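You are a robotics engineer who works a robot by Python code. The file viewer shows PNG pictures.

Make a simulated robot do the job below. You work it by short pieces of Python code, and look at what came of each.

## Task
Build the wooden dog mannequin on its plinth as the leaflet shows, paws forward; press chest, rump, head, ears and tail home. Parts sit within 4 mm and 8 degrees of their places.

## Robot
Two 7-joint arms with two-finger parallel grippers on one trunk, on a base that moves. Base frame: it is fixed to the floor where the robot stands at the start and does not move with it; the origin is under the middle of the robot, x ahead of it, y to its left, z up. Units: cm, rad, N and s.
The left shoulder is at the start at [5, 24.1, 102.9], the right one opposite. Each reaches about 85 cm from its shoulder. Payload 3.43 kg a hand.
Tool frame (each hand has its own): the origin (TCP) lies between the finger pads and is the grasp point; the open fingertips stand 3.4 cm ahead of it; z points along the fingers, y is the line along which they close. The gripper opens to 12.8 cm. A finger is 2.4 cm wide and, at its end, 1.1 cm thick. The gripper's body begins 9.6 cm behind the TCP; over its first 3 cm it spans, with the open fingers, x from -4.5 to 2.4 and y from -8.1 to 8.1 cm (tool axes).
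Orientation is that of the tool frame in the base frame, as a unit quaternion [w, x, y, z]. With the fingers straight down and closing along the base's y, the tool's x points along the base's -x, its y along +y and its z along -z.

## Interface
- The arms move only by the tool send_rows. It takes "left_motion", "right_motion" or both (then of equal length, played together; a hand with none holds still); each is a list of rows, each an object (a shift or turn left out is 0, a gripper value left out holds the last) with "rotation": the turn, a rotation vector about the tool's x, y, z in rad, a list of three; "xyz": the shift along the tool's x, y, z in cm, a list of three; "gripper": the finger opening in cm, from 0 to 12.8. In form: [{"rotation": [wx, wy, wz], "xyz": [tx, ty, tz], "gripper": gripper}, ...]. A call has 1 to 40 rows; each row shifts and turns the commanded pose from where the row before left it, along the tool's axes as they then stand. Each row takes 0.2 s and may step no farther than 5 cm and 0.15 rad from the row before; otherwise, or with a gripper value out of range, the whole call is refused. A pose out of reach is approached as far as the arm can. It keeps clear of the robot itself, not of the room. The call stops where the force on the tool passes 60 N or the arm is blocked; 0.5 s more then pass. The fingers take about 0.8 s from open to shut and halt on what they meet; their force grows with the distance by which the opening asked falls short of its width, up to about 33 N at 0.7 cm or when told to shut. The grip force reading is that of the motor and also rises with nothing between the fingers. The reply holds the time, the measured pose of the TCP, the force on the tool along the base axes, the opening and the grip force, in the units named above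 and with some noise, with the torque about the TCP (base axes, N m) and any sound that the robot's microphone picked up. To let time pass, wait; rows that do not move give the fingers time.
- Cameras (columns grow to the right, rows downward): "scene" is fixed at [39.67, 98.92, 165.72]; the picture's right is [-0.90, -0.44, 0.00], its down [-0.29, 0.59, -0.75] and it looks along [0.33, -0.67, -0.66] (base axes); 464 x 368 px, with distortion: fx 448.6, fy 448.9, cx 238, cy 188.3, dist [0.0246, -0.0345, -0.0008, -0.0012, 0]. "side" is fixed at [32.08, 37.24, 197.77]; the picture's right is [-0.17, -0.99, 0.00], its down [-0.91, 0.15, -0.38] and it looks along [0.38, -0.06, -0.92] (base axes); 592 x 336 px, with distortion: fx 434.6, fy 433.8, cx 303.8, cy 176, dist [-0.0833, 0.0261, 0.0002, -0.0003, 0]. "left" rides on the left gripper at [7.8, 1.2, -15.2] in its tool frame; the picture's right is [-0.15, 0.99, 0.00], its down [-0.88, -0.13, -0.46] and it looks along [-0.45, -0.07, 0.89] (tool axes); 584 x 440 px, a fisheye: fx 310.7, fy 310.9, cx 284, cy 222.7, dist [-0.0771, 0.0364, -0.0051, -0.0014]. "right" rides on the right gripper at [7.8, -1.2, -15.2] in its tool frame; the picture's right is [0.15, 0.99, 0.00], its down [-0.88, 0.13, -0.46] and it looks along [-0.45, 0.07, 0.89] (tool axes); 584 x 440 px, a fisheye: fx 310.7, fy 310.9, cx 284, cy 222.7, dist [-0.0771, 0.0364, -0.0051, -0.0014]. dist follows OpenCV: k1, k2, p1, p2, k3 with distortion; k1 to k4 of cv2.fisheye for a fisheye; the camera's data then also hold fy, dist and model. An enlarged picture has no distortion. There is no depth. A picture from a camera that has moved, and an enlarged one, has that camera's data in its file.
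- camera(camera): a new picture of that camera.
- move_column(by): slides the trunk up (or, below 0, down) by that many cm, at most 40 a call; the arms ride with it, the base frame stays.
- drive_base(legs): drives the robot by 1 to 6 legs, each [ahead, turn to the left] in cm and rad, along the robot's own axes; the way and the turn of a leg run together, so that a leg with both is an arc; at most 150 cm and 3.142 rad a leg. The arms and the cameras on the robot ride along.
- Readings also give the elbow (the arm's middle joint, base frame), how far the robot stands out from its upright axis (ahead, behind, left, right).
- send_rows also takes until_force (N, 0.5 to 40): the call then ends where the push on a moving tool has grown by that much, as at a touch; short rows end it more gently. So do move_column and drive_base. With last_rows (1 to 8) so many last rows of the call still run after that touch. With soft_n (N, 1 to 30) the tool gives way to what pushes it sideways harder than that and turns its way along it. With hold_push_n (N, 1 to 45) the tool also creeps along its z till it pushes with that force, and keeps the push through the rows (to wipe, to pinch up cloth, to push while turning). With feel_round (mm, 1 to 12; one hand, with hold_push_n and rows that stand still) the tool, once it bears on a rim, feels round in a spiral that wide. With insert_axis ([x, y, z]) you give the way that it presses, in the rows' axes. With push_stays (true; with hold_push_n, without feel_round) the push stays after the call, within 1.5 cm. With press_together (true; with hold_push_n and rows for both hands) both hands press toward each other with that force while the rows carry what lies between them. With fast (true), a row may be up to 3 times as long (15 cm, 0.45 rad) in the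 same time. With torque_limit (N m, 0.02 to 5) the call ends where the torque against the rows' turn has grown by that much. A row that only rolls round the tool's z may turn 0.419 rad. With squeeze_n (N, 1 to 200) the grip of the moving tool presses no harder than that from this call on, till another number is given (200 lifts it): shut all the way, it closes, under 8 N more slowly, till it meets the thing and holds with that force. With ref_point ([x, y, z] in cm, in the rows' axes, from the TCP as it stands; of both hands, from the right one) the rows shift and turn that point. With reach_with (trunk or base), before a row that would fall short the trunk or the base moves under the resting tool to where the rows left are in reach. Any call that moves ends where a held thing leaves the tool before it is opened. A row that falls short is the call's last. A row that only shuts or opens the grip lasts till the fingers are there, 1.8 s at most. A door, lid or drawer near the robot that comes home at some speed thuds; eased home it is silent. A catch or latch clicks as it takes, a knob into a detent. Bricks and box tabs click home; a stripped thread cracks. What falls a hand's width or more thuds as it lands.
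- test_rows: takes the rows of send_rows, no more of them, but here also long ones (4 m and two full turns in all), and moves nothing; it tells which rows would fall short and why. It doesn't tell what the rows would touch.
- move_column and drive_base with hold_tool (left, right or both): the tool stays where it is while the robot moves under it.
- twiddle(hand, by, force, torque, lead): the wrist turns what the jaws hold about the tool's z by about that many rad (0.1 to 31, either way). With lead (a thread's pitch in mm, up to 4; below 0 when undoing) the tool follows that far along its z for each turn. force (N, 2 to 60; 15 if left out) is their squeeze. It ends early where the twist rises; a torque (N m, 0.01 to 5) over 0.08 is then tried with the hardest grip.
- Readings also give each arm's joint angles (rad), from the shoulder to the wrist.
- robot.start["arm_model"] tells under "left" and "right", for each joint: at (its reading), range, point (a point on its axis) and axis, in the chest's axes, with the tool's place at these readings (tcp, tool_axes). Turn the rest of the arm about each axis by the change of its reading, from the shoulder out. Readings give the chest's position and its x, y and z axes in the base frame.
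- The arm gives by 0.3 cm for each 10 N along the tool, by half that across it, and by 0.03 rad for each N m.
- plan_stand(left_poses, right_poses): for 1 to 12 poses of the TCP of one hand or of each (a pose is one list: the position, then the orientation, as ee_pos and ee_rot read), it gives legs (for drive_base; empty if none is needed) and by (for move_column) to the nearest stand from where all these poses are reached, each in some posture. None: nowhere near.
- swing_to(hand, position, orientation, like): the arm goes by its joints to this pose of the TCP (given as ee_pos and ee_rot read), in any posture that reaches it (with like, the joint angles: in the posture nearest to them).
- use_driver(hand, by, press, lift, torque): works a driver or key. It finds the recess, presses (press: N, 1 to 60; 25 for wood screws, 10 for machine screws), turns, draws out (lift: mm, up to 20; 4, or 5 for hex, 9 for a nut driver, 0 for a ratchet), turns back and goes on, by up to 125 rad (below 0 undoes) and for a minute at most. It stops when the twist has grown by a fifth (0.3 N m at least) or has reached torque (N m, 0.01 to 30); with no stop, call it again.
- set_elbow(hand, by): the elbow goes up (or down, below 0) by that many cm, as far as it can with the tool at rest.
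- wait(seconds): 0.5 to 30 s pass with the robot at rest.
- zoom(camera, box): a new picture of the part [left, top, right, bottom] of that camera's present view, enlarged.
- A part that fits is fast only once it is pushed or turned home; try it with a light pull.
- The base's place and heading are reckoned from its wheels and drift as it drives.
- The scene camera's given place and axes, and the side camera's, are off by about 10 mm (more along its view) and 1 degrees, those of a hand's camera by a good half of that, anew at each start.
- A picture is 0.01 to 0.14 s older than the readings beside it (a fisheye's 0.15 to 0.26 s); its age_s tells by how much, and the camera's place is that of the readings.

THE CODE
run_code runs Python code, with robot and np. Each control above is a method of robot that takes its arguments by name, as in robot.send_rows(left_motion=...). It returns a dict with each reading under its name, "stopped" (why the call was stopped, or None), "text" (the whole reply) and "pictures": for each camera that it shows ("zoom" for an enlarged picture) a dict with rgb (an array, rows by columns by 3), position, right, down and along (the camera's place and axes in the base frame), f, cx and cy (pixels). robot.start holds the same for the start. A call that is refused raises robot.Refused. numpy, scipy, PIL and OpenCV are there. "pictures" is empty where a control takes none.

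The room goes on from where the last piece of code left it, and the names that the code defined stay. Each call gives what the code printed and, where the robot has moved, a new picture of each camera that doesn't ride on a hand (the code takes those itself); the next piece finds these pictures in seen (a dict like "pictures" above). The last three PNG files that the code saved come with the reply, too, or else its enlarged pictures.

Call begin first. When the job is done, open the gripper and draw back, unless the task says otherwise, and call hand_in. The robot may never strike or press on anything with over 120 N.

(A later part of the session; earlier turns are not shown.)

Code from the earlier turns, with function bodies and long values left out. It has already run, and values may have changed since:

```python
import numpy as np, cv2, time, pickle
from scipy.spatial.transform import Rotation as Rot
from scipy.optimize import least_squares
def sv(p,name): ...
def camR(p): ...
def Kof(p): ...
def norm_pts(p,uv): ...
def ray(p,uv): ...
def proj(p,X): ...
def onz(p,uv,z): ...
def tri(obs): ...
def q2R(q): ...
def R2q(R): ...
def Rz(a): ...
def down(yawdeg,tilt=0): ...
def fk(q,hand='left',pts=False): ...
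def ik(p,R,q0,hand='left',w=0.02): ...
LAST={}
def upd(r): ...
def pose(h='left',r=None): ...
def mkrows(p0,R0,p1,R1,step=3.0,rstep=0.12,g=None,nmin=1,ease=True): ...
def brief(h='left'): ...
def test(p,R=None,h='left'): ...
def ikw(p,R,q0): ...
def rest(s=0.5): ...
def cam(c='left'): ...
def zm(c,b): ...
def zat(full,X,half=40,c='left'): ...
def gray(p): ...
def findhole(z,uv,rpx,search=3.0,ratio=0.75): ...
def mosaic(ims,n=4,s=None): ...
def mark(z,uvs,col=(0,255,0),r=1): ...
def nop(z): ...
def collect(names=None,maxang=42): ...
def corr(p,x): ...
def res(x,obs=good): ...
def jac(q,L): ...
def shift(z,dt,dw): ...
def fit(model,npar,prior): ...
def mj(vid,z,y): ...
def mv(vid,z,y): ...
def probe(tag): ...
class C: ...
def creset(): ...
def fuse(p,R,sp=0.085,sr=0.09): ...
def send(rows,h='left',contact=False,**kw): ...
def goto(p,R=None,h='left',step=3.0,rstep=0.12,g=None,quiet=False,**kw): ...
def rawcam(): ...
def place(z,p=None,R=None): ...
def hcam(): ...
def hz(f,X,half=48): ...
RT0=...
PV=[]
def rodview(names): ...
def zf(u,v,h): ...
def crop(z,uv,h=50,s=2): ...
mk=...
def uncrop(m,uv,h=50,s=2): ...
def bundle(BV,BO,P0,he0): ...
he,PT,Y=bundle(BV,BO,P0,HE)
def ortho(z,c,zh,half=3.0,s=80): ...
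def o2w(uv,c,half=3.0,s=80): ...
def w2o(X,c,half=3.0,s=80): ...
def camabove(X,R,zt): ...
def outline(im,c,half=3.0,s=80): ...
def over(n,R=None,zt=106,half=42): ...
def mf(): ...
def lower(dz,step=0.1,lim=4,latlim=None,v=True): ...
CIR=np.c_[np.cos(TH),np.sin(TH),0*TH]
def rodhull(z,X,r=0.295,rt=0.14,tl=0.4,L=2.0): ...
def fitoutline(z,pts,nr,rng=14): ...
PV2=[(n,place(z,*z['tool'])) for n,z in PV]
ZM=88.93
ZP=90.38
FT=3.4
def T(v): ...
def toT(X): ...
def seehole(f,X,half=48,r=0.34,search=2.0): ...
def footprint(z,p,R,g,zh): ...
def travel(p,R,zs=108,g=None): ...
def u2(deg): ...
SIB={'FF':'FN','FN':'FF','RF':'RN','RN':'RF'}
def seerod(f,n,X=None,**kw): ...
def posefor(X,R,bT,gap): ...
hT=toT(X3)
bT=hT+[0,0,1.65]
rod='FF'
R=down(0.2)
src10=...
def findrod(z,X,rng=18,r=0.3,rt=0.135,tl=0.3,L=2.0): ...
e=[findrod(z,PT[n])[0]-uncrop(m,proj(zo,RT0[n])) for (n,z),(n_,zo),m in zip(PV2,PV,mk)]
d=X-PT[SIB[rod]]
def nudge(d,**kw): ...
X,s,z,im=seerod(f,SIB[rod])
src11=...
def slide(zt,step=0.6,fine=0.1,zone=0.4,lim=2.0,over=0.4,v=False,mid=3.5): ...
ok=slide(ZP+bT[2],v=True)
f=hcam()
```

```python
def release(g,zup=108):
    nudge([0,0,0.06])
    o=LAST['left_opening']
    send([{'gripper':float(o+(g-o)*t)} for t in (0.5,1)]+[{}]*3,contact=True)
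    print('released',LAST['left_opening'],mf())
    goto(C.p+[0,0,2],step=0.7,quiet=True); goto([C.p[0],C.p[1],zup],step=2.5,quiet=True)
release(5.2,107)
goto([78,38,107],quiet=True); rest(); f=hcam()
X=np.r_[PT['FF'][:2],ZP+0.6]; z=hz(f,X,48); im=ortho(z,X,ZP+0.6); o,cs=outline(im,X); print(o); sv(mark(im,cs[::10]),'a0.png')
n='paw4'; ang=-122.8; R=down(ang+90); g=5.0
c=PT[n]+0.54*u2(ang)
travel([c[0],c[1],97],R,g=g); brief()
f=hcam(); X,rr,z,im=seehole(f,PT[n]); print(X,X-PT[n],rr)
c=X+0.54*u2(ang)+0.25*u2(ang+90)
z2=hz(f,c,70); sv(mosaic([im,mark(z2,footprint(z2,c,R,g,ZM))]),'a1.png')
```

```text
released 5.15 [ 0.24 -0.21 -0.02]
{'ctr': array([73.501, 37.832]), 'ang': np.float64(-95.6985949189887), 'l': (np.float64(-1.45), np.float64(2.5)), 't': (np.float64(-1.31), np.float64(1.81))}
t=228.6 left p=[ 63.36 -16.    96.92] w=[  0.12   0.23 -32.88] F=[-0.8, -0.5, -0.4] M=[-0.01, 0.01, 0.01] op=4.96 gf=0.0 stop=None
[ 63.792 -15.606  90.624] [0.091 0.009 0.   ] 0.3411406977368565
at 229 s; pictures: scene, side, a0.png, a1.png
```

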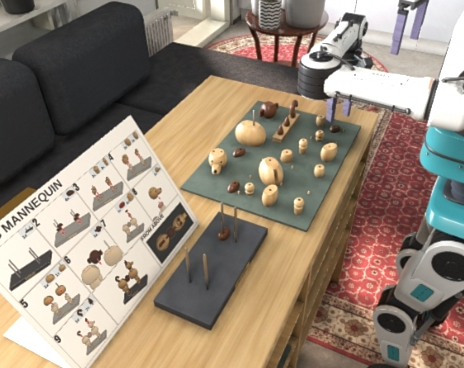

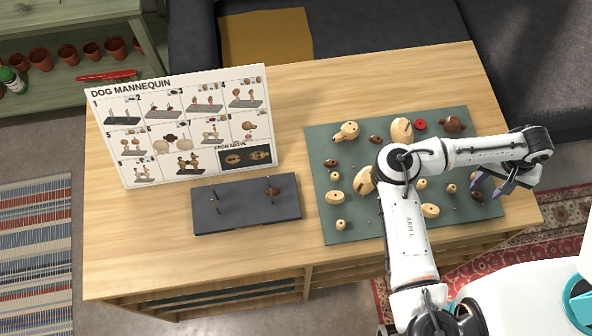

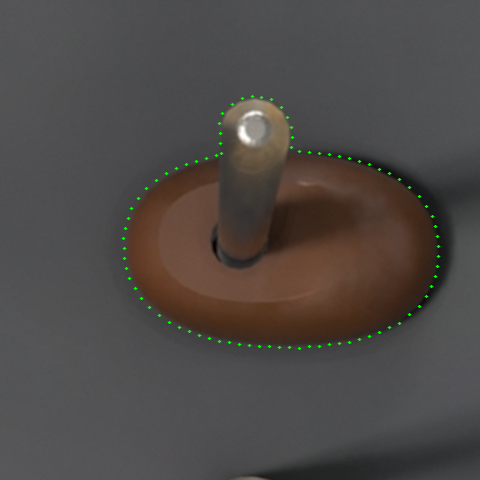

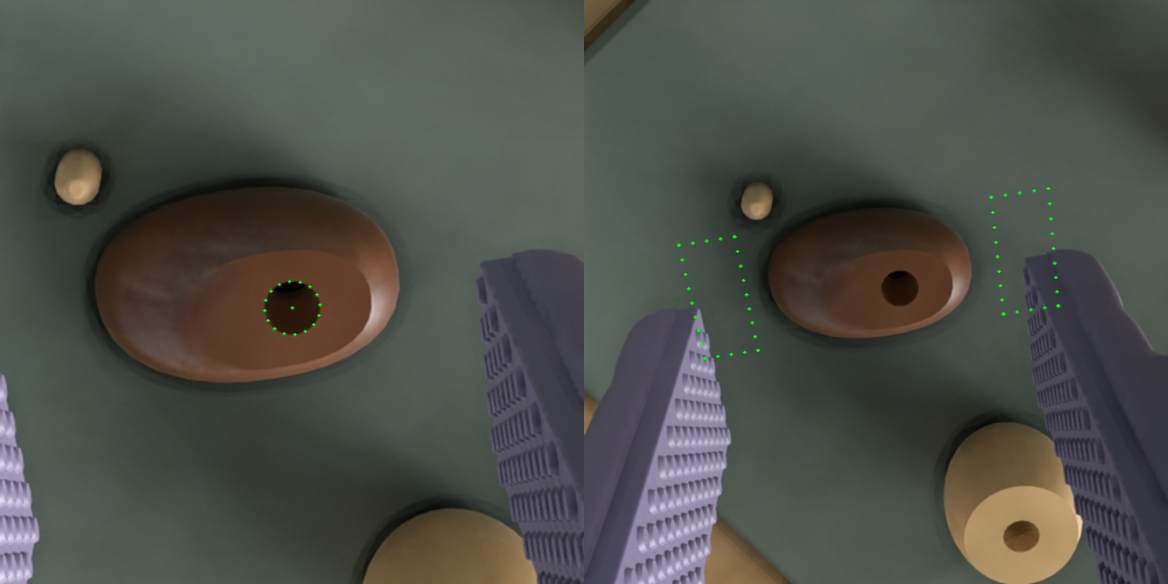

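```python
src12=r'''
def grab(c,X,ztip,sq=10,lift=2.5,hint=None):
    """c: TCP xy; X: top hole; returns the hole in the tool frame"""
    goto([c[0],c[1],ztip+FT],step=1.2,quiet=True); rest(); F=mf()
    if np.linalg.norm(F)>2: print('force on descent',F); return None,[]
    f=hcam(); X1,rr,z,im1=seehole(f,X)
    if X1 is not None:
        print('before',toT(X1),rr)
        if hint is not None:
            e=toT(X1)[:2]-np.array(hint)
            if np.abs(e).max()>0.06: nudge(C.R@np.r_[e,0]); X1=T(toT(X1)+0)  
    send([{'gripper':0.0}],squeeze_n=sq); rest(0.8); print('grip',LAST['left_opening'],LAST['left_gripper_force'],mf())
    f=hcam(); X2,rr,z,im2=seehole(f,X); hT=toT(X2 if X2 is not None else X); print('gripped',hT,rr)
    goto(C.p+[0,0,lift],step=0.5,quiet=True); rest(); print(mf())
    f=hcam(); X3,rr,z,im3=seehole(f,T(hT))
    if X3 is not None: hT=toT(X3); print('lifted',hT,rr,LAST['left_opening'])
    return hT,[im1,im2,im3]
def align(rod,R,hT,bT,gap1=3.6,gap2=0.4,zs=110,usesib=True):
    travel(posefor(PT[rod],R,bT,gap1),R,zs=zs)
    f=hcam(); ims=[]; ds={}
    for n in (rod,SIB[rod]):
        X,s,z,im=seerod(f,n); print(n,X-PT[n],round(s,2)); ims.append(crop(im,proj(z,X),100,1)); ds[n]=(X-PT[n],s)
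    d=ds[rod][0] if ds[rod][1]>ds[SIB[rod]][1]-0.3 else ds[SIB[rod]][0]
    if np.linalg.norm(d)>0.25: d=d*0; print('ignored')
    goto(posefor(PT[rod]+d,R,bT,gap2),step=1,quiet=True); rest(); f=hcam()
    X,s,z,im=seerod(f,SIB[rod]); err=X-PT[SIB[rod]]+PT[rod]-T(bT); print('sib',X-PT[SIB[rod]],round(s,2),'err',err); ims.append(crop(im,proj(z,X),100,1))
    X3,rr,z,im=seehole(f,T(hT))
    if X3 is not None: print('held',toT(X3),rr)
    return err,mosaic([mosaic(ims,1),mark(im,[proj(z,PT[rod]+d-[0,0,k]) for k in (0,2,4,6,8)],(255,0,0),2)],2)
'''
exec(src12); open('lib12.py','w').write(src12)
hT,ims=grab(c,X,ZM+0.2); sv(mosaic(ims,3,400),'a0.png')
bT=hT+[0,0,1.65]; rod='FN'; R=down(0.5)
err,im=align(rod,R,hT,bT); sv(im,'a1.png')
```

```text
before [0.247 0.632 1.91 ] 0.3410633800945612
grip 3.73 9.6 [-0.27 -0.14 -0.17]
gripped [0.259 0.575 1.91 ] 0.33974455969298206
[ 0.22  0.28 -0.2 ]
lifted [0.251 0.574 1.91 ] 0.33378471545671023 3.73
FN [-0.064 -0.03   0.   ] 2.53
FF [-0.108  0.059  0.   ] 1.42
sib [0.008 0.052 0.   ] 2.21 err [ 0.058  0.087 -0.409]
held [0.251 0.575 1.91 ] 0.3388503839251302
at 245 s; pictures: scene, side, a0.png, a1.png
```

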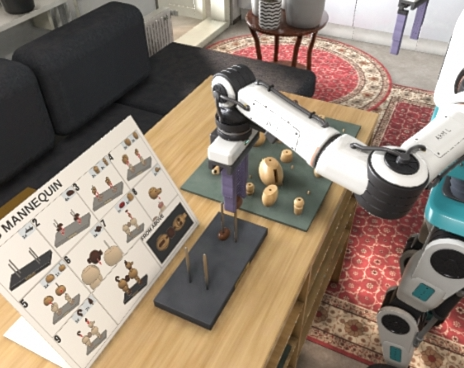

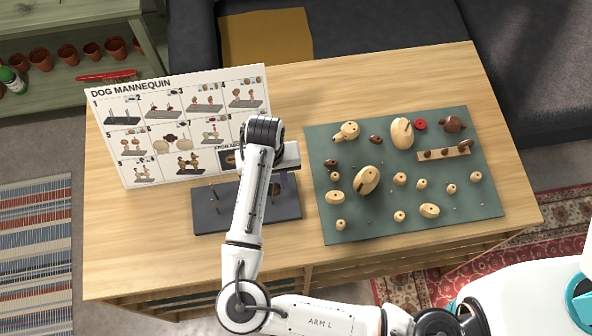

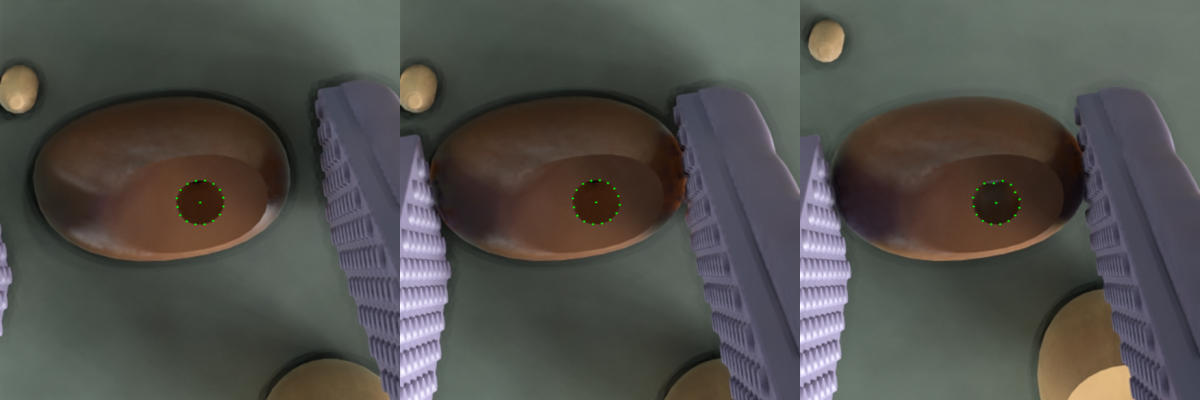

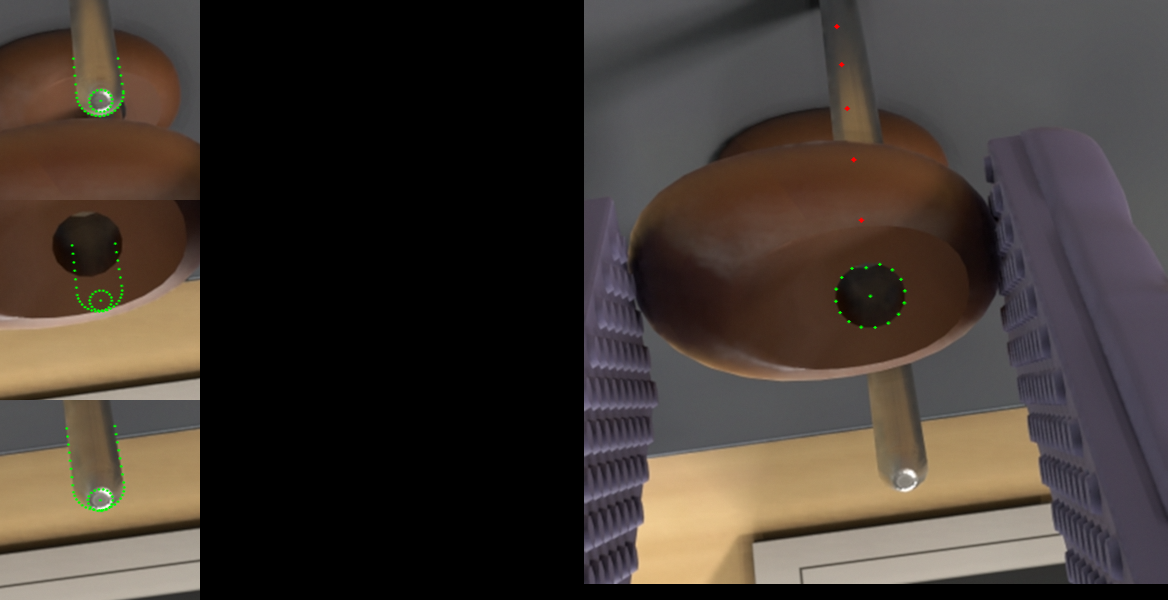

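```python
def trim(rod,bT,err,n=3,tol=0.05):
    for i in range(n):
        if np.abs(err[:2]).max()<tol: break
        nudge(np.r_[err[:2]*0.6,0]); rest(); f=hcam()
        X,s,z,im=seerod(f,SIB[rod]); err=X-PT[SIB[rod]]+PT[rod]-T(bT); print('err',err,round(s,2))
    return err
def thread(bT,zseat,depth=1.4):
    z0=C.p[2]; Fs=[]
    for i in range(int(round(depth/0.2))):
        nudge([0,0,-0.2]); F=mf(); Fs.append(F)
        if F[2]>2.5 or np.hypot(F[0],F[1])>3: print('blocked at',T(bT),F); return False
    print('entered, max F',np.abs(Fs).max(0))
    return slide(zseat+bT[2])
err=trim(rod,bT,err)
ok=thread(bT,ZP)
if ok: 
    f=hcam(); sv(hz(f,T(hT),55),'a0.png'); release(5.2,107)
    print(test([79.4,21,107],down(-100)))
```

```text
err [-0.029  0.041 -0.409] 2.26
entered, max F [2.4  0.52 1.16]
slide True end [70.498 37.817 94.14   0.01   0.34   2.08 ] target 93.94 max lat 1.76 max Fz before 0.7
released 5.18 [-0.06  0.14 -0.07]
every row is in reach
at 281 s; pictures: scene, side, a0.png
```

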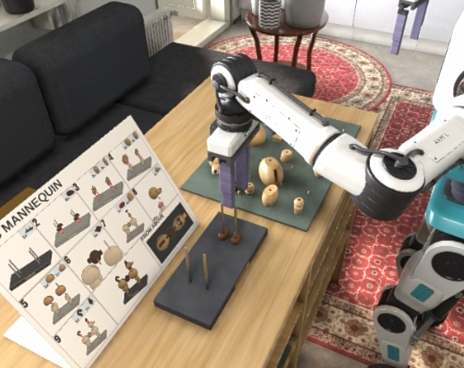

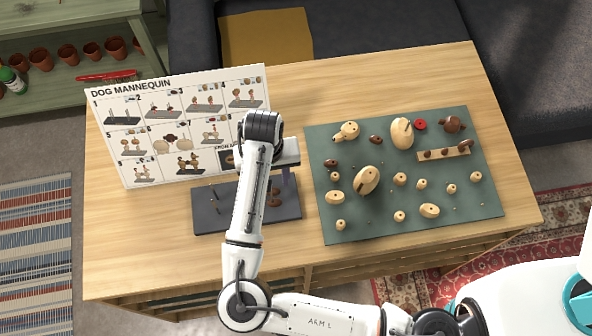

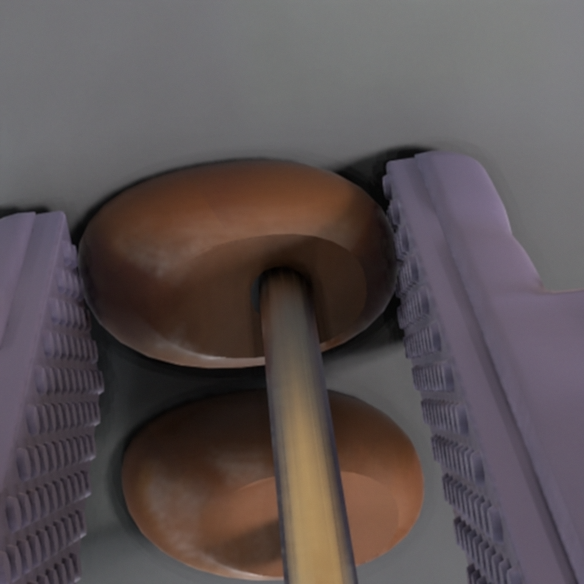

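```python
src13=r'''
def fix(f,names=('FN','FF','RN','RF'),smin=1.9,skip=()):
    """true tool offset from the commanded pose, by the rod tips"""
    obs=[]; ims=[]
    for n in names:
        if n in skip: continue
        X,s,z,im=seerod(f,n); uv=proj(z,X); ims.append(crop(im,uv,60,1))
        if s>smin: obs.append((n,z,uv,s))
        else: ims[-1]=ims[-1]//3
    def r(x,obs):
        out=[]
        for n,z,uv,s in obs:
            c=(PT[n]-z['position']-x[:3])@(Rot.from_rotvec(x[3:]).as_matrix()@camR(z))
            out+=list((c[:2]/c[2]*z['f']+[z['cx'],z['cy']]-uv)/1.0)
        return np.r_[out,x[:3]/0.15,x[3:]/np.radians(0.1)]
    s=least_squares(r,np.zeros(6),args=(obs,),loss='cauchy',f_scale=2.0)
    dR=Rot.from_rotvec(s.x[3:]).as_matrix(); o=f['position']
    p=o+s.x[:3]+dR@(C.p-o); 
    print('fix',[(o_[0],round(float(o_[3]),1)) for o_ in obs],'dp',p-C.p,'dw',np.degrees(s.x[3:]),'res',s.fun[:2*len(obs)].round(1))
    return p,dR@C.R,mosaic(ims,4)
def ellyaw(z,X,zh):
    im=ortho(z,X,zh); o,cs=outline(im,X); W=o2w(cs,X)
    def r(x):
        a=u2(x[2])[:2]; l=(W-x[:2])@a; t=(W-x[:2])@[-a[1],a[0]]
        return ((np.abs(l/x[3])**x[5]+np.abs(t/x[4])**x[5])**(1/x[5])-1)
    s=least_squares(r,np.r_[o['ctr'],o['ang'],1.95,1.2,2.1],loss='cauchy',f_scale=0.01)
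    return s.x,mark(im,cs[np.abs(s.fun)<0.02][::6])
'''
exec(src13); open('lib13.py','w').write(src13)
goto([77,38,107],quiet=True); rest(); f=hcam()
p,Rr,im=fix(f); ims=[]
f=place(f,p,Rr)
for n in('FN','FF'):
    X=np.r_[PT[n][:2],ZP+0.6]; z=hz(f,X,48); x_,im2=ellyaw(z,X,ZP+0.6); print(n,x_); ims.append(im2)
sv(mosaic(ims+[im],3),'a0.png')
sc=cam('scene'); sv(zat(sc,[71.5,39,92],38,'scene'),'a1.png')
```

```text
fix [('FN', 2.4), ('FF', 2.7), ('RN', 2.2), ('RF', 2.3)] dp [ 0.066 -0.036  0.021] dw [0.002 0.001 0.124] res [ 0.1  1.3 -0.2 -0.4  0.5 -0.1 -0.2 -0.7]
FN [ 70.314  37.793 -88.143   1.976   1.223   2.278]
FF [-10510.719   5102.793   -115.812    -51.341  11733.904    377.717]
at 283 s; pictures: scene, side, a0.png, a1.png
```

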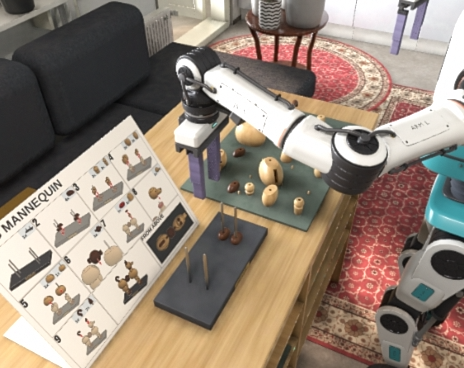

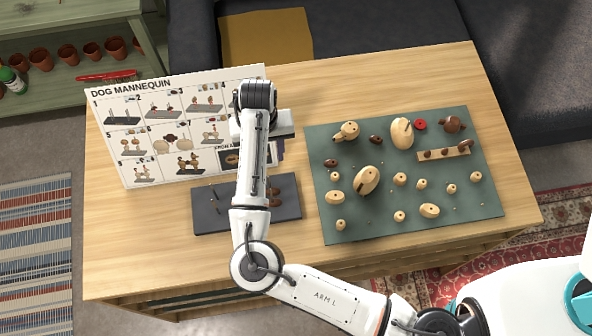

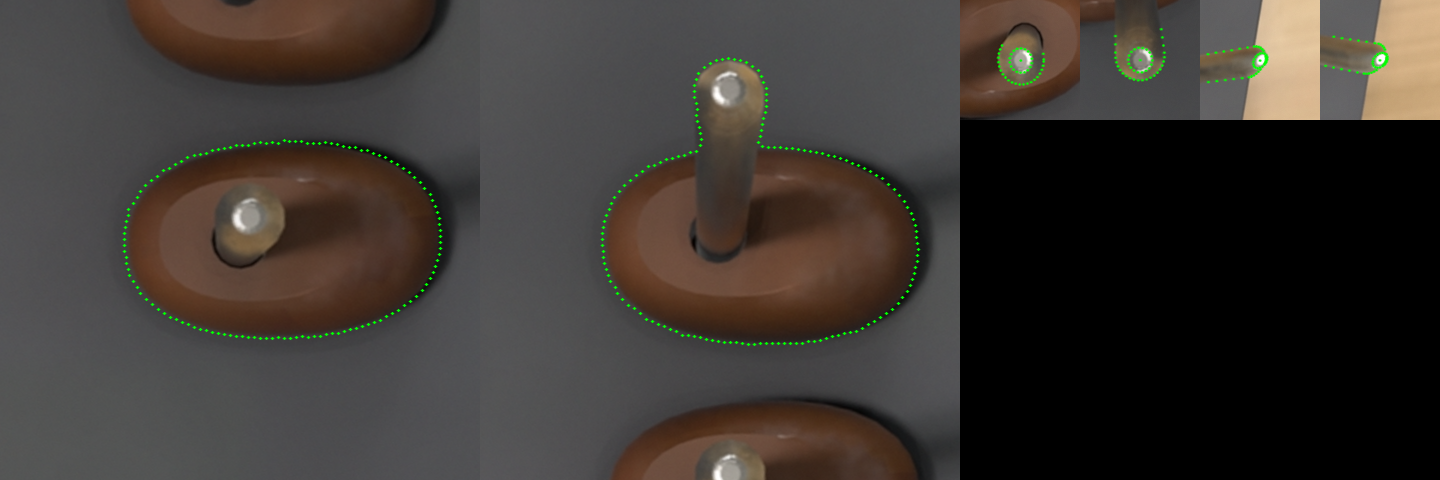

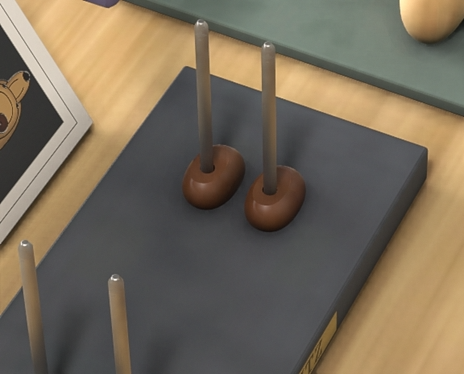

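```python
def ellyaw(z,X,zh,a=1.97,b=1.22,e=2.25,ang0=None):
    im=ortho(z,X,zh); o,cs=outline(im,X); W=o2w(cs,X)
    def r(x):
        u=u2(x[2])[:2]; l=(W-x[:2])@u; t=(W-x[:2])@[-u[1],u[0]]
        return ((np.abs(l/(a*x[3]))**e+np.abs(t/(b*x[3]))**e)**(1/e)-1)
    s=least_squares(r,np.r_[o['ctr'],o['ang'] if ang0 is None else ang0,1],loss='cauchy',f_scale=0.02,bounds=([-1e3,-1e3,-400,.93],[1e3,1e3,400,1.07]))
    return s.x,mark(im,cs[np.abs(s.fun)<0.03][::6])
print(ellyaw(z,X,ZP+0.6,ang0=-90)[0])
n='paw1'; ang=74.9; R=down(ang+90-360); g=5.0
c=PT[n]+0.55*u2(ang)
goto([76,22,108],down(-100),quiet=True,rstep=0.14)
print(test([c[0],c[1],108],R))
travel([c[0],c[1],97],R,g=g); brief(); print(LAST['left_joint angles'])
f=hcam(); X,rr,z,im=seehole(f,PT[n]); print(X,X-PT[n],rr)
c=X+0.56*u2(ang)
z2=hz(f,c,70); sv(mosaic([im,mark(z2,footprint(z2,c,R,g,ZM))]),'a1.png')
```

```text
[ 73.45   37.826 -91.68    1.008]
every row is in reach
t=292.4 left p=[79.46 21.05 97.04] w=[  0.33   0.   164.83] F=[0.6, -0.9, 0.4] M=[-0.01, 0.0, 0.02] op=5.2 gf=0.0 stop=None
[1.4, 0.887, -1.384, 1.443, 1.461, -1.614, -2.782]
[79.23  20.482 90.569] [-0.036 -0.024  0.   ] 0.34265090944180043
at 292 s; pictures: scene, side, a1.png
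```

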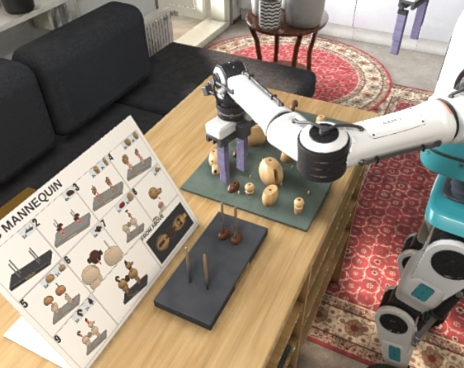

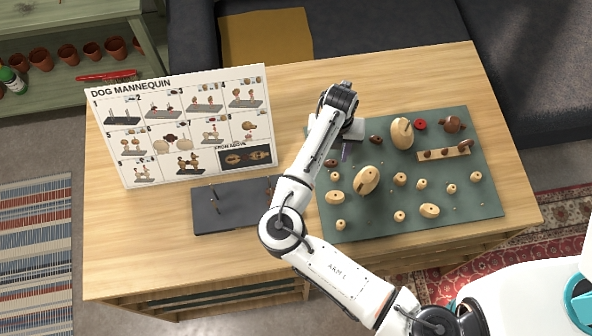

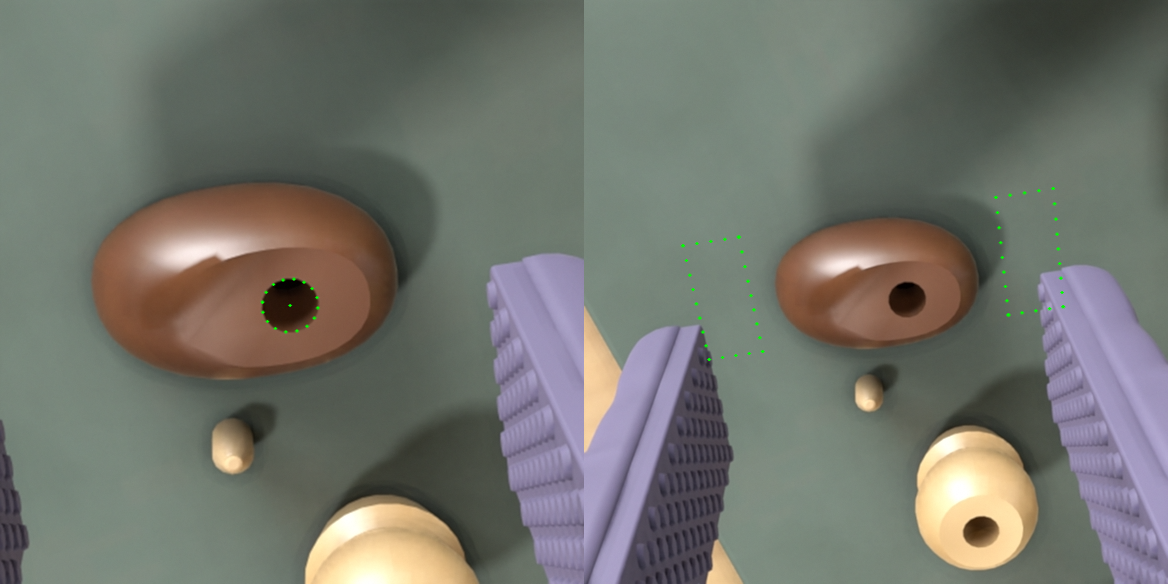

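```python
src14=r'''
def vfix(skip=(),names=('FN','FF','RN','RF')):
    rest(); f=hcam(); p,Rr,im=fix(f,names=names,skip=skip); return p,Rr,im,place(f,p,Rr)
def align(rod,R,hT,bT,gap1=3.6,gap2=0.4,zs=110,tol=0.045,hr=0.34):
    travel(posefor(PT[rod],R,bT,gap1),R,zs=zs)
    p,Rr,im0,f=vfix(); d=C.p-p
    if np.linalg.norm(d)>0.35: d=d*0; print('ignored')
    goto(posefor(PT[rod]+d,R,bT,gap2),step=1,quiet=True)
    for i in range(3):
        p,Rr,im1,f=vfix(skip=(rod,)); err=PT[rod]-(p+Rr@bT); print('err',err)
        if np.abs(err[:2]).max()<tol or np.abs(err[:2]).max()>0.3 or i==2: break
        nudge(np.r_[err[:2]*0.6,0])
    X3,rr,z,im=seehole(f,p+Rr@hT,r=hr)
    if X3 is not None: print('held',Rr.T@(X3-p),'was',hT,rr)
    return err,mosaic([mosaic([im0,im1],1),mark(im,[proj(z,PT[rod]-[0,0,k]) for k in (0,2,4,6,8)],(255,0,0),2)],2)
'''
exec(src14); open('lib14.py','w').write(src14)
hT,ims=grab(c,X,ZM+0.2); sv(mosaic(ims,3,400),'a0.png')
goto([c[0],c[1],109],quiet=True); goto([75,28,110],down(-100),quiet=True,rstep=0.14)
bT=hT+[0,0,1.65]; rod='RF'; R=down(0.2)
err,im=align(rod,R,hT,bT); sv(im,'a1.png')
```

```text
before [0.066 0.508 1.963] 0.34239500896740366
grip 3.75 8.6 [-0.09  0.3   0.03]
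gripped [0.075 0.575 1.963] 0.34041746854379684
[ 0.11 -0.14 -0.13]
lifted [0.073 0.575 1.963] 0.339407771040537 3.75
fix [('FN', 2.7), ('FF', 2.7), ('RN', 2.3), ('RF', 2.4)] dp [ 0.049 -0.032 -0.088] dw [-0.012 -0.001  0.012] res [ 0.1  0.3 -0.2 -0.1  0.2  0.2 -0.1 -0.4]
fix [('FN', 2.4), ('FF', 2.5), ('RN', 2.4)] dp [ 0.08  -0.005 -0.116] dw [ 0.004 -0.008  0.049] res [ 0.1  0.1  0.1  0.1 -0.1 -0.1]
err [-0.033 -0.026 -0.353]
no hole found
at 311 s; pictures: scene, side, a0.png, a1.png
```

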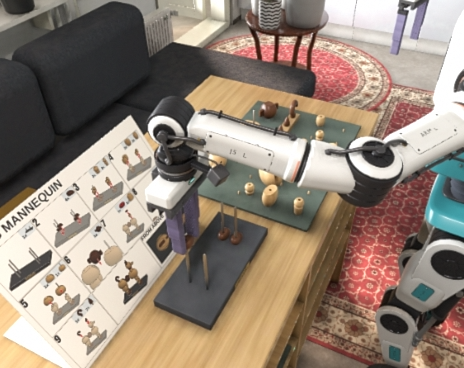

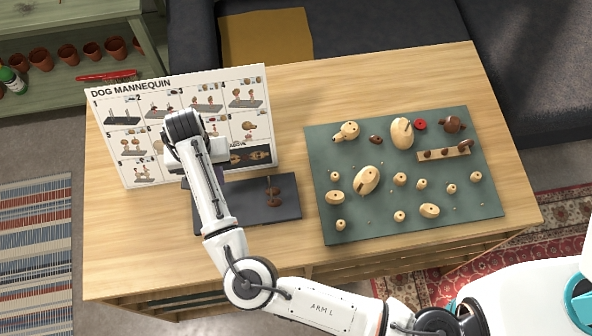

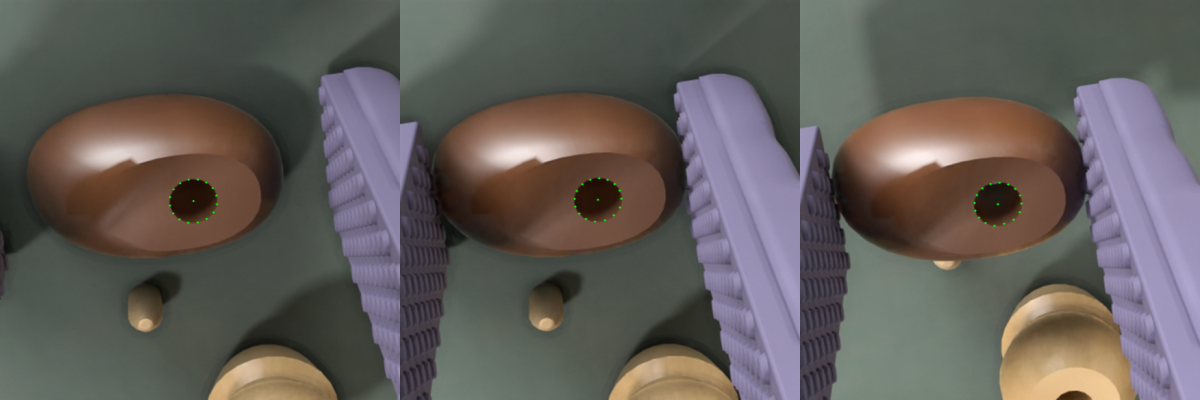

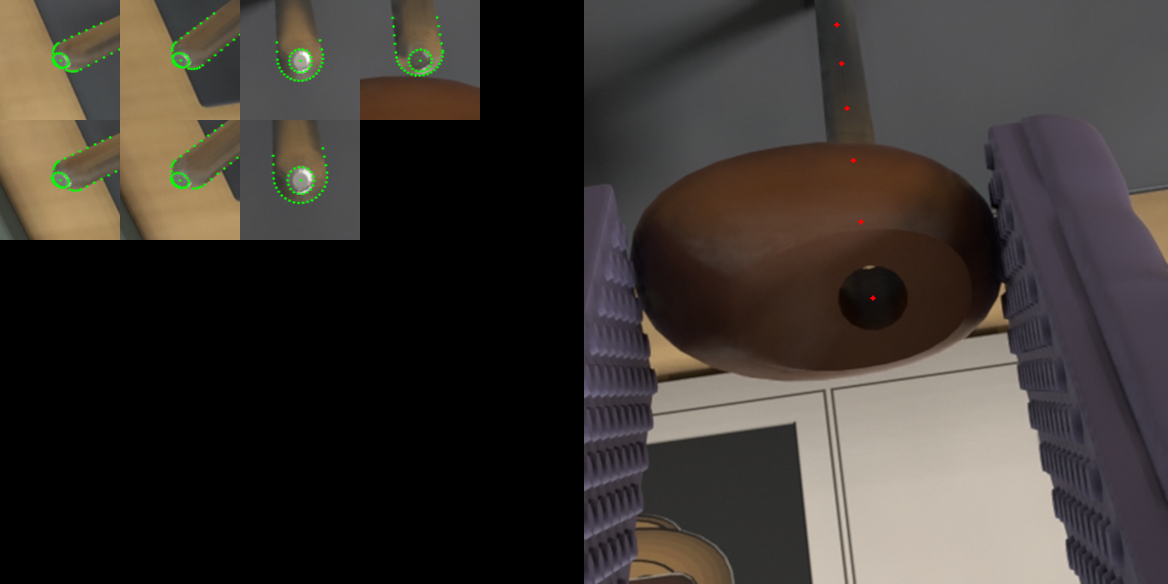

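```python
ok=thread(bT,ZP)
if ok:
    release(5.2,109)
    goto([75,25,109],down(-100),quiet=True,rstep=0.14)
    R=down(-200); z=over('paw2',R,108,half=75); print(LAST['left_joint angles'])
    X=PT['paw2']; x_,im=ellyaw(z,X,ZM+0.65); print(x_)
    big=ortho(z,X,92,half=7,s=40); sv(mosaic([im,big]),'a0.png')
```

```text
entered, max F [0.26 0.19 0.5 ]
slide True end [73.873 51.823 93.893  0.1    0.9    4.36 ] target 93.99 max lat 0.91 max Fz before 1.77
released 5.16 [0.52 0.12 0.8 ]
[1.602, 0.67, -1.346, 1.503, 1.581, -1.819, -2.574]
[84.561  7.227 53.201  0.987]
at 358 s; pictures: scene, side, a0.png
```

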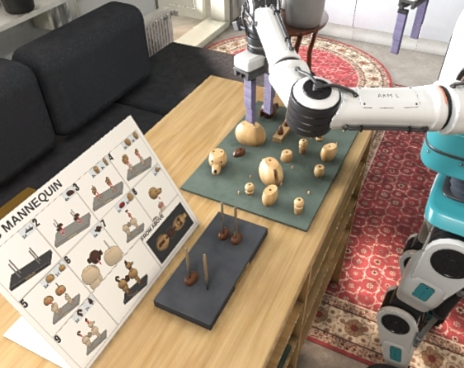

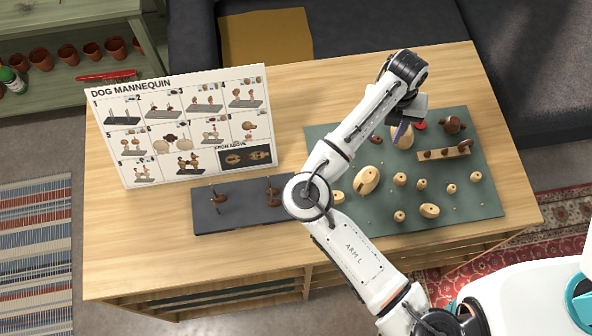

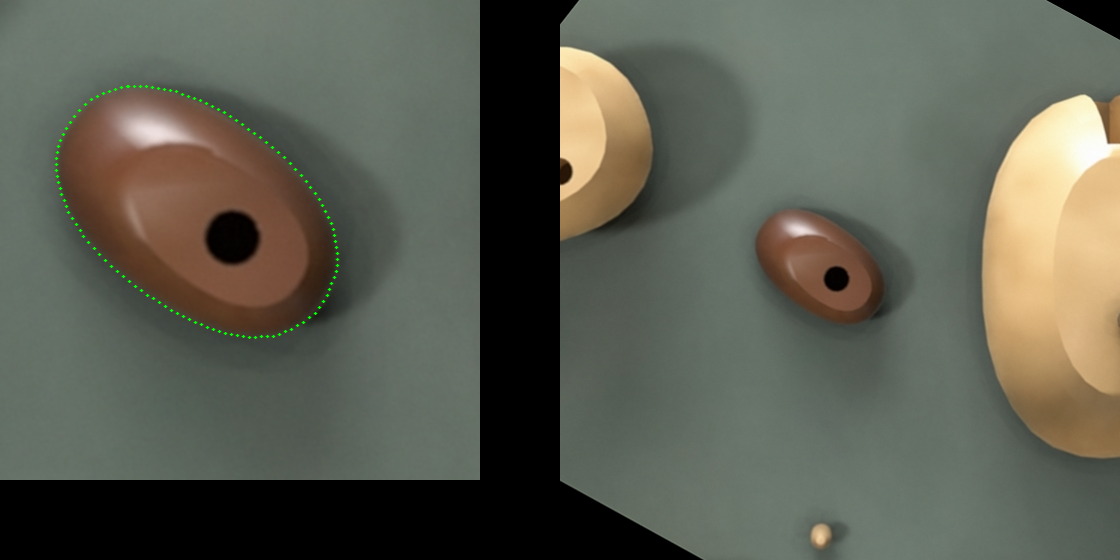

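```python
f=hcam(); z=place(zm('left',[170,130,410,370]))
# rectify the fingers' near face (tool x = 1.2)
s=50; ys=np.arange(-6,6,1/s); zs=np.arange(-7,4.5,1/s); Yy,Zz=np.meshgrid(ys,zs)
X=(np.stack([np.full_like(Yy,1.2),Yy,Zz],-1).reshape(-1,3))@C.R.T+C.p
uv=proj(z,X).reshape(*Yy.shape,2).astype(np.float32); im=cv2.remap(z['rgb'],uv[...,0],uv[...,1],cv2.INTER_CUBIC)
for k in range(-6,7): cv2.line(im,((k+6)*s,0),((k+6)*s,im.shape[0]),(255,255,0),1)
for k in range(-7,5): cv2.line(im,(0,(k+7)*s),(im.shape[1],(k+7)*s),(255,0,0) if k==0 else (255,255,0),1)
sv(im,'a0.png'); print(LAST['left_opening'])
```

```text
5.16
at 358 s; pictures: a0.png
```

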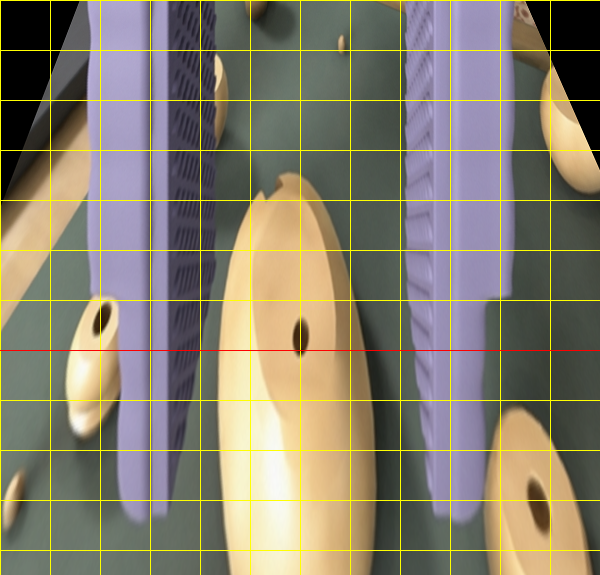

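```python
n='paw2'; ang=53.2; R=down(ang); g=3.3
c=PT[n]+0.5*u2(ang)
goto([80,7,108],down(-75),quiet=True,rstep=0.14)
print(test([c[0],c[1],108],R))
travel([c[0],c[1],98],R,g=g); brief(); print(LAST['left_joint angles'])
f=hcam(); X,rr,z,im=seehole(f,PT[n]); print(X,X-PT[n],rr)
c=X+0.5*u2(ang)
z2=hz(f,c,70); sv(mosaic([im,mark(z2,footprint(z2,c,R,g,ZM))]),'a1.png')
```

```text
every row is in reach
t=368.8 left p=[84.5   7.12 98.1 ] w=[ 0.    0.24 53.08] F=[0.0, -0.1, 0.8] M=[0.02, 0.0, 0.0] op=3.37 gf=0.0 stop=None
[1.45, 0.45, -1.367, 1.114, 1.41, -1.66, 1.649]
[84.162  6.742 90.583] [-0.043  0.049  0.   ] 0.34003816735262493
at 369 s; pictures: scene, side, a1.png
```

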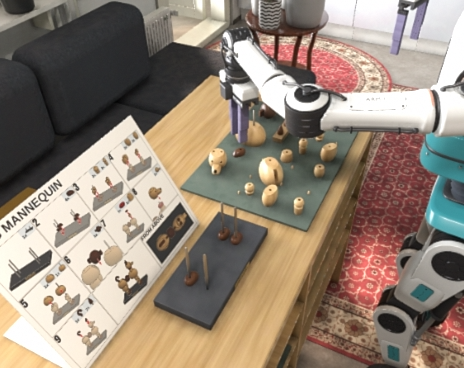

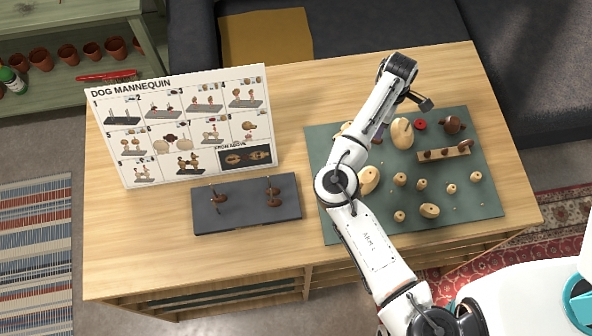

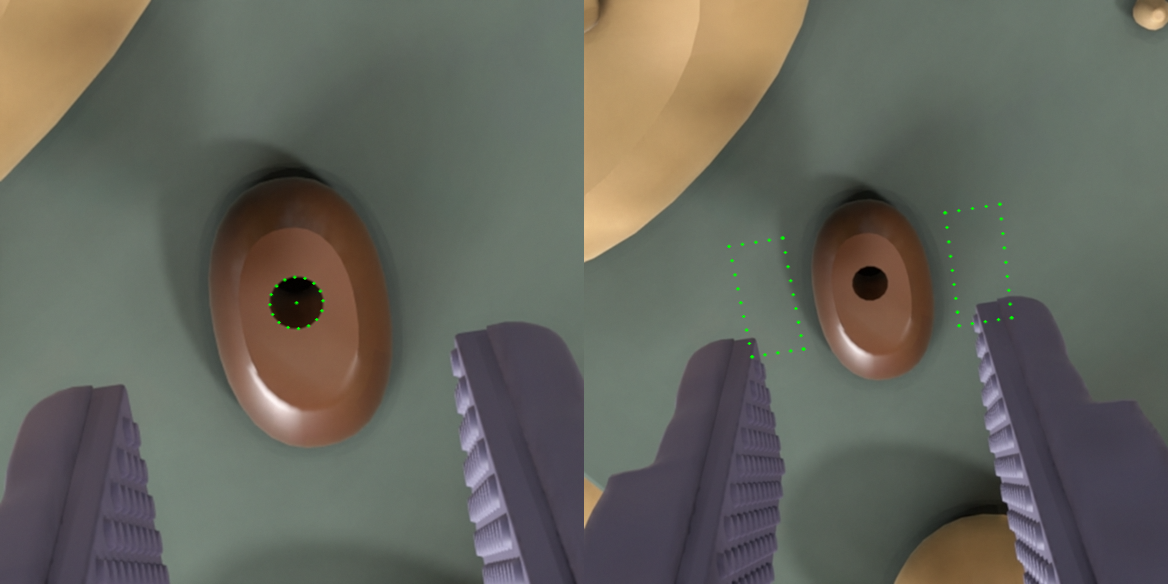

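```python
hT,ims=grab(c,X,ZM+0.2); sv(mosaic(ims,3,400),'a0.png')
goto([c[0],c[1],109],quiet=True); goto([73,30,110],down(-20),quiet=True,rstep=0.14)
bT=hT+[0,0,1.65]; rod='RN'; R=down(-89.8)
err,im=align(rod,R,hT,bT); sv(im,'a1.png')
```

```text
before [0.475 0.079 1.941] 0.3419484333846088
grip 2.3 8.5 [-0.16 -0.12  0.32]
gripped [0.5   0.017 1.941] 0.34181938915401844
[ 0.25 -0.33  0.09]
no hole found
fix [('RN', 2.5), ('RF', 2.2)] dp [-0.12  -0.136 -0.05 ] dw [-0.016  0.035  0.045] res [ 0.4  1.3 -0.4 -1.2]
fix [('RF', 2.2)] dp [-0.049 -0.038  0.006] dw [-0.006  0.006 -0.003] res [-0.  0.]
err [-0.066 -0.089 -0.448]
fix [('RF', 2.2)] dp [-0.003  0.016 -0.007] dw [0.003 0.001 0.   ] res [-0. -0.]
err [-0.072 -0.091 -0.435]
fix [('RF', 2.2)] dp [-0.051  0.025 -0.018] dw [ 0.004  0.007 -0.002] res [-0. -0.]
err [ 0.02  -0.046 -0.424]
held [0.485 0.016 1.941] was [0.5   0.017 1.941] 0.33714514072717483
at 389 s; pictures: scene, side, a0.png, a1.png
```

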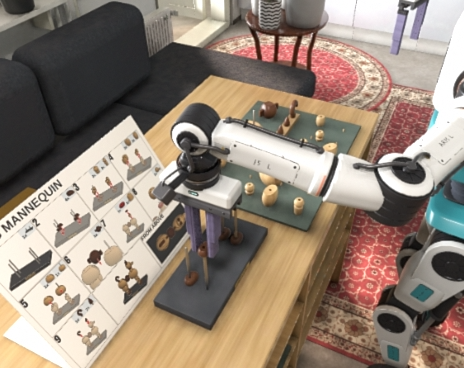

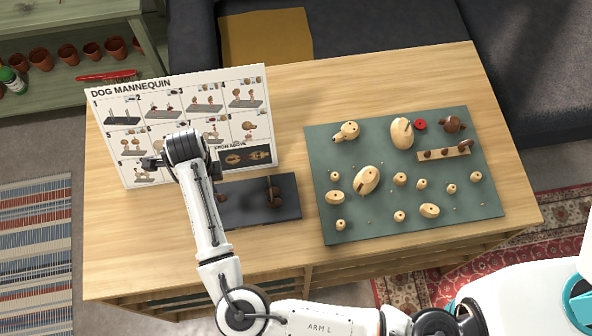

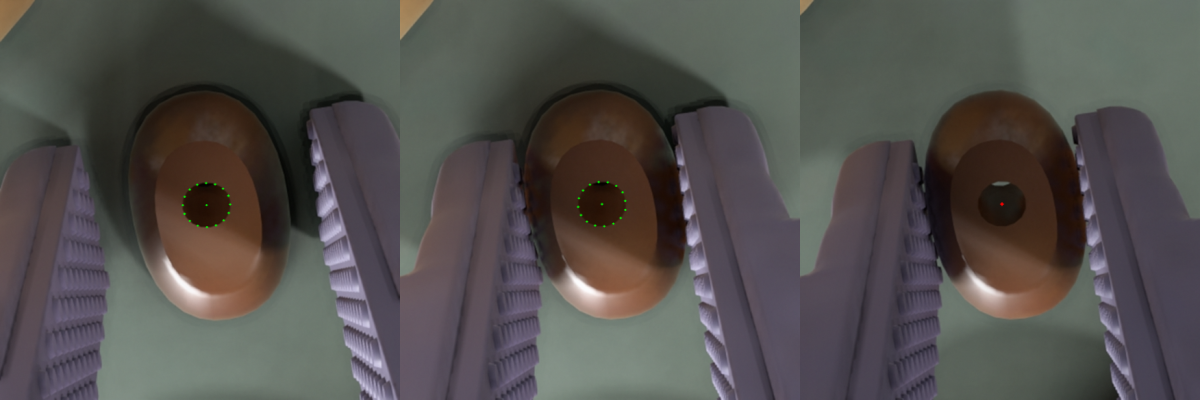

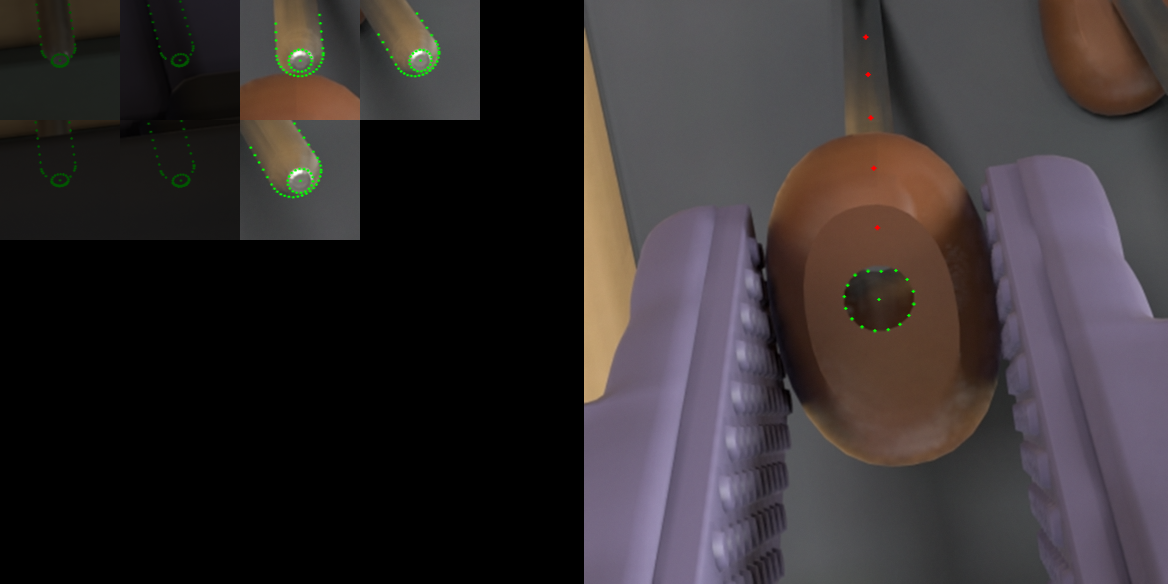

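```python
def release(g,zup=108):
    nudge([0,0,0.06])
    send([{'gripper':float(g)}]+[{}]*3,contact=True)
    print('released',LAST['left_opening'],mf())
    goto(C.p+[0,0,2],step=0.7,quiet=True); goto([C.p[0],C.p[1],zup],step=2.5,quiet=True)
ok=thread(bT,ZP)
if ok:
    release(2.95,108)
    goto([77,51.5,108],down(0),quiet=True,g=4); p,Rr,im,f=vfix(); ims=[]
    for n in('RN','RF'):
        X=np.r_[PT[n][:2],ZP+0.6]; z=hz(f,X,48); x_,im2=ellyaw(z,X,ZP+0.6,ang0=-90); print(n,x_); ims.append(im2)
    sv(mosaic(ims,3),'a0.png')
```

```text
entered, max F [0.4  0.27 0.38]
slide True end [69.884 51.91  93.971  0.22   0.56   2.34 ] target 93.97 max lat 1.3 max Fz before 0.82
released 2.9 [0.01 0.12 0.49]
fix [('FN', 2.7), ('FF', 2.7), ('RN', 2.1), ('RF', 2.5)] dp [ 0.004  0.021 -0.056] dw [-0.019  0.002  0.277] res [ 0.1  0.8 -0.1  0.3  0.7 -0.1 -0.6 -0.6]
RN [ 69.897  51.784 -88.96    1.002]
RF [ 73.839  51.829 -91.87    1.01 ]
at 430 s; pictures: scene, side, a0.png
```

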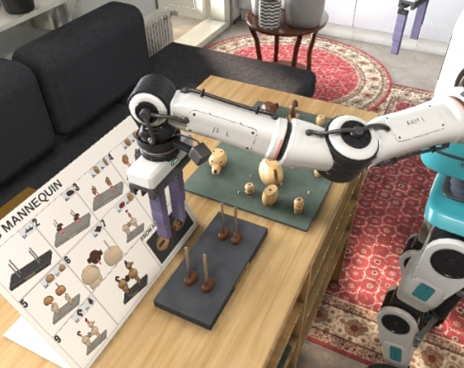

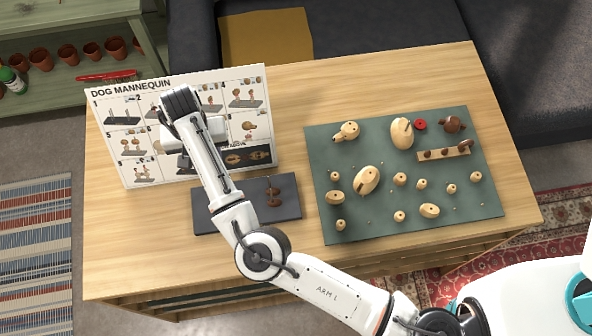

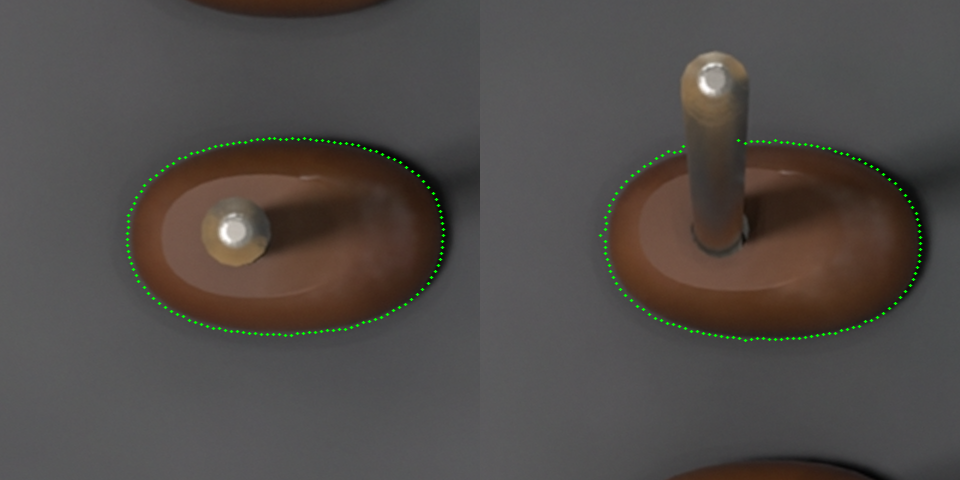

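```python
def pick_round(n,ztip,g,psi=0,sq=10):
    R=down(psi); c=PT[n]
    travel([c[0],c[1],PT[n][2]+FT+1.2],R,g=g,zs=109)
    f=hcam(); X,rr,z,im=seehole(f,PT[n])
    if X is None: return None,[im]
    print(n,X-PT[n],rr); z2=hz(f,X,70); im=mark(z2,footprint(z2,X,R,g,ztip))
    hT,ims=grab(X,X,ztip,sq=sq); return hT,[im]+ims
n='shinS1'; h=PT[n][2]-ZM; print(h)
hT,ims=pick_round(n,ZM+0.6,3.4); sv(mosaic(ims,4,400),'a0.png')
bT=hT+[0,0,h]; rod='RF'; R=down(0)
err,im=align(rod,R,hT,bT); sv(im,'a1.png')
```

```text
3.0396348548261756
shinS1 [0.034 0.029 0.   ] 0.3428971247316957
before [0.057 0.009 0.978] 0.34385924377472316
grip 2.24 7.4 [ 0.16  0.14 -0.13]
gripped [0.049 0.02  0.978] 0.3439474357966459
[ 0.24 -0.05 -0.52]
lifted [0.045 0.024 0.978] 0.3449832551788852 2.24
fix [('FN', 2.7), ('FF', 2.7), ('RN', 2.2), ('RF', 2.4)] dp [ 0.005  0.009 -0.049] dw [-0.009 -0.     0.106] res [ 0.   0.1  0.3  0.5 -0.1 -0.3 -0.1 -0.1]
fix [('FN', 2.4), ('FF', 2.5), ('RN', 2.3)] dp [ 0.035  0.037 -0.123] dw [0.006 0.003 0.106] res [-0.2  0.1  0.5  0.3 -0.2 -0.3]
err [-0.029 -0.036 -0.322]
held [0.041 0.024 0.978] was [0.045 0.024 0.978] 0.3436309590443077
at 453 s; pictures: scene, side, a0.png, a1.png
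```

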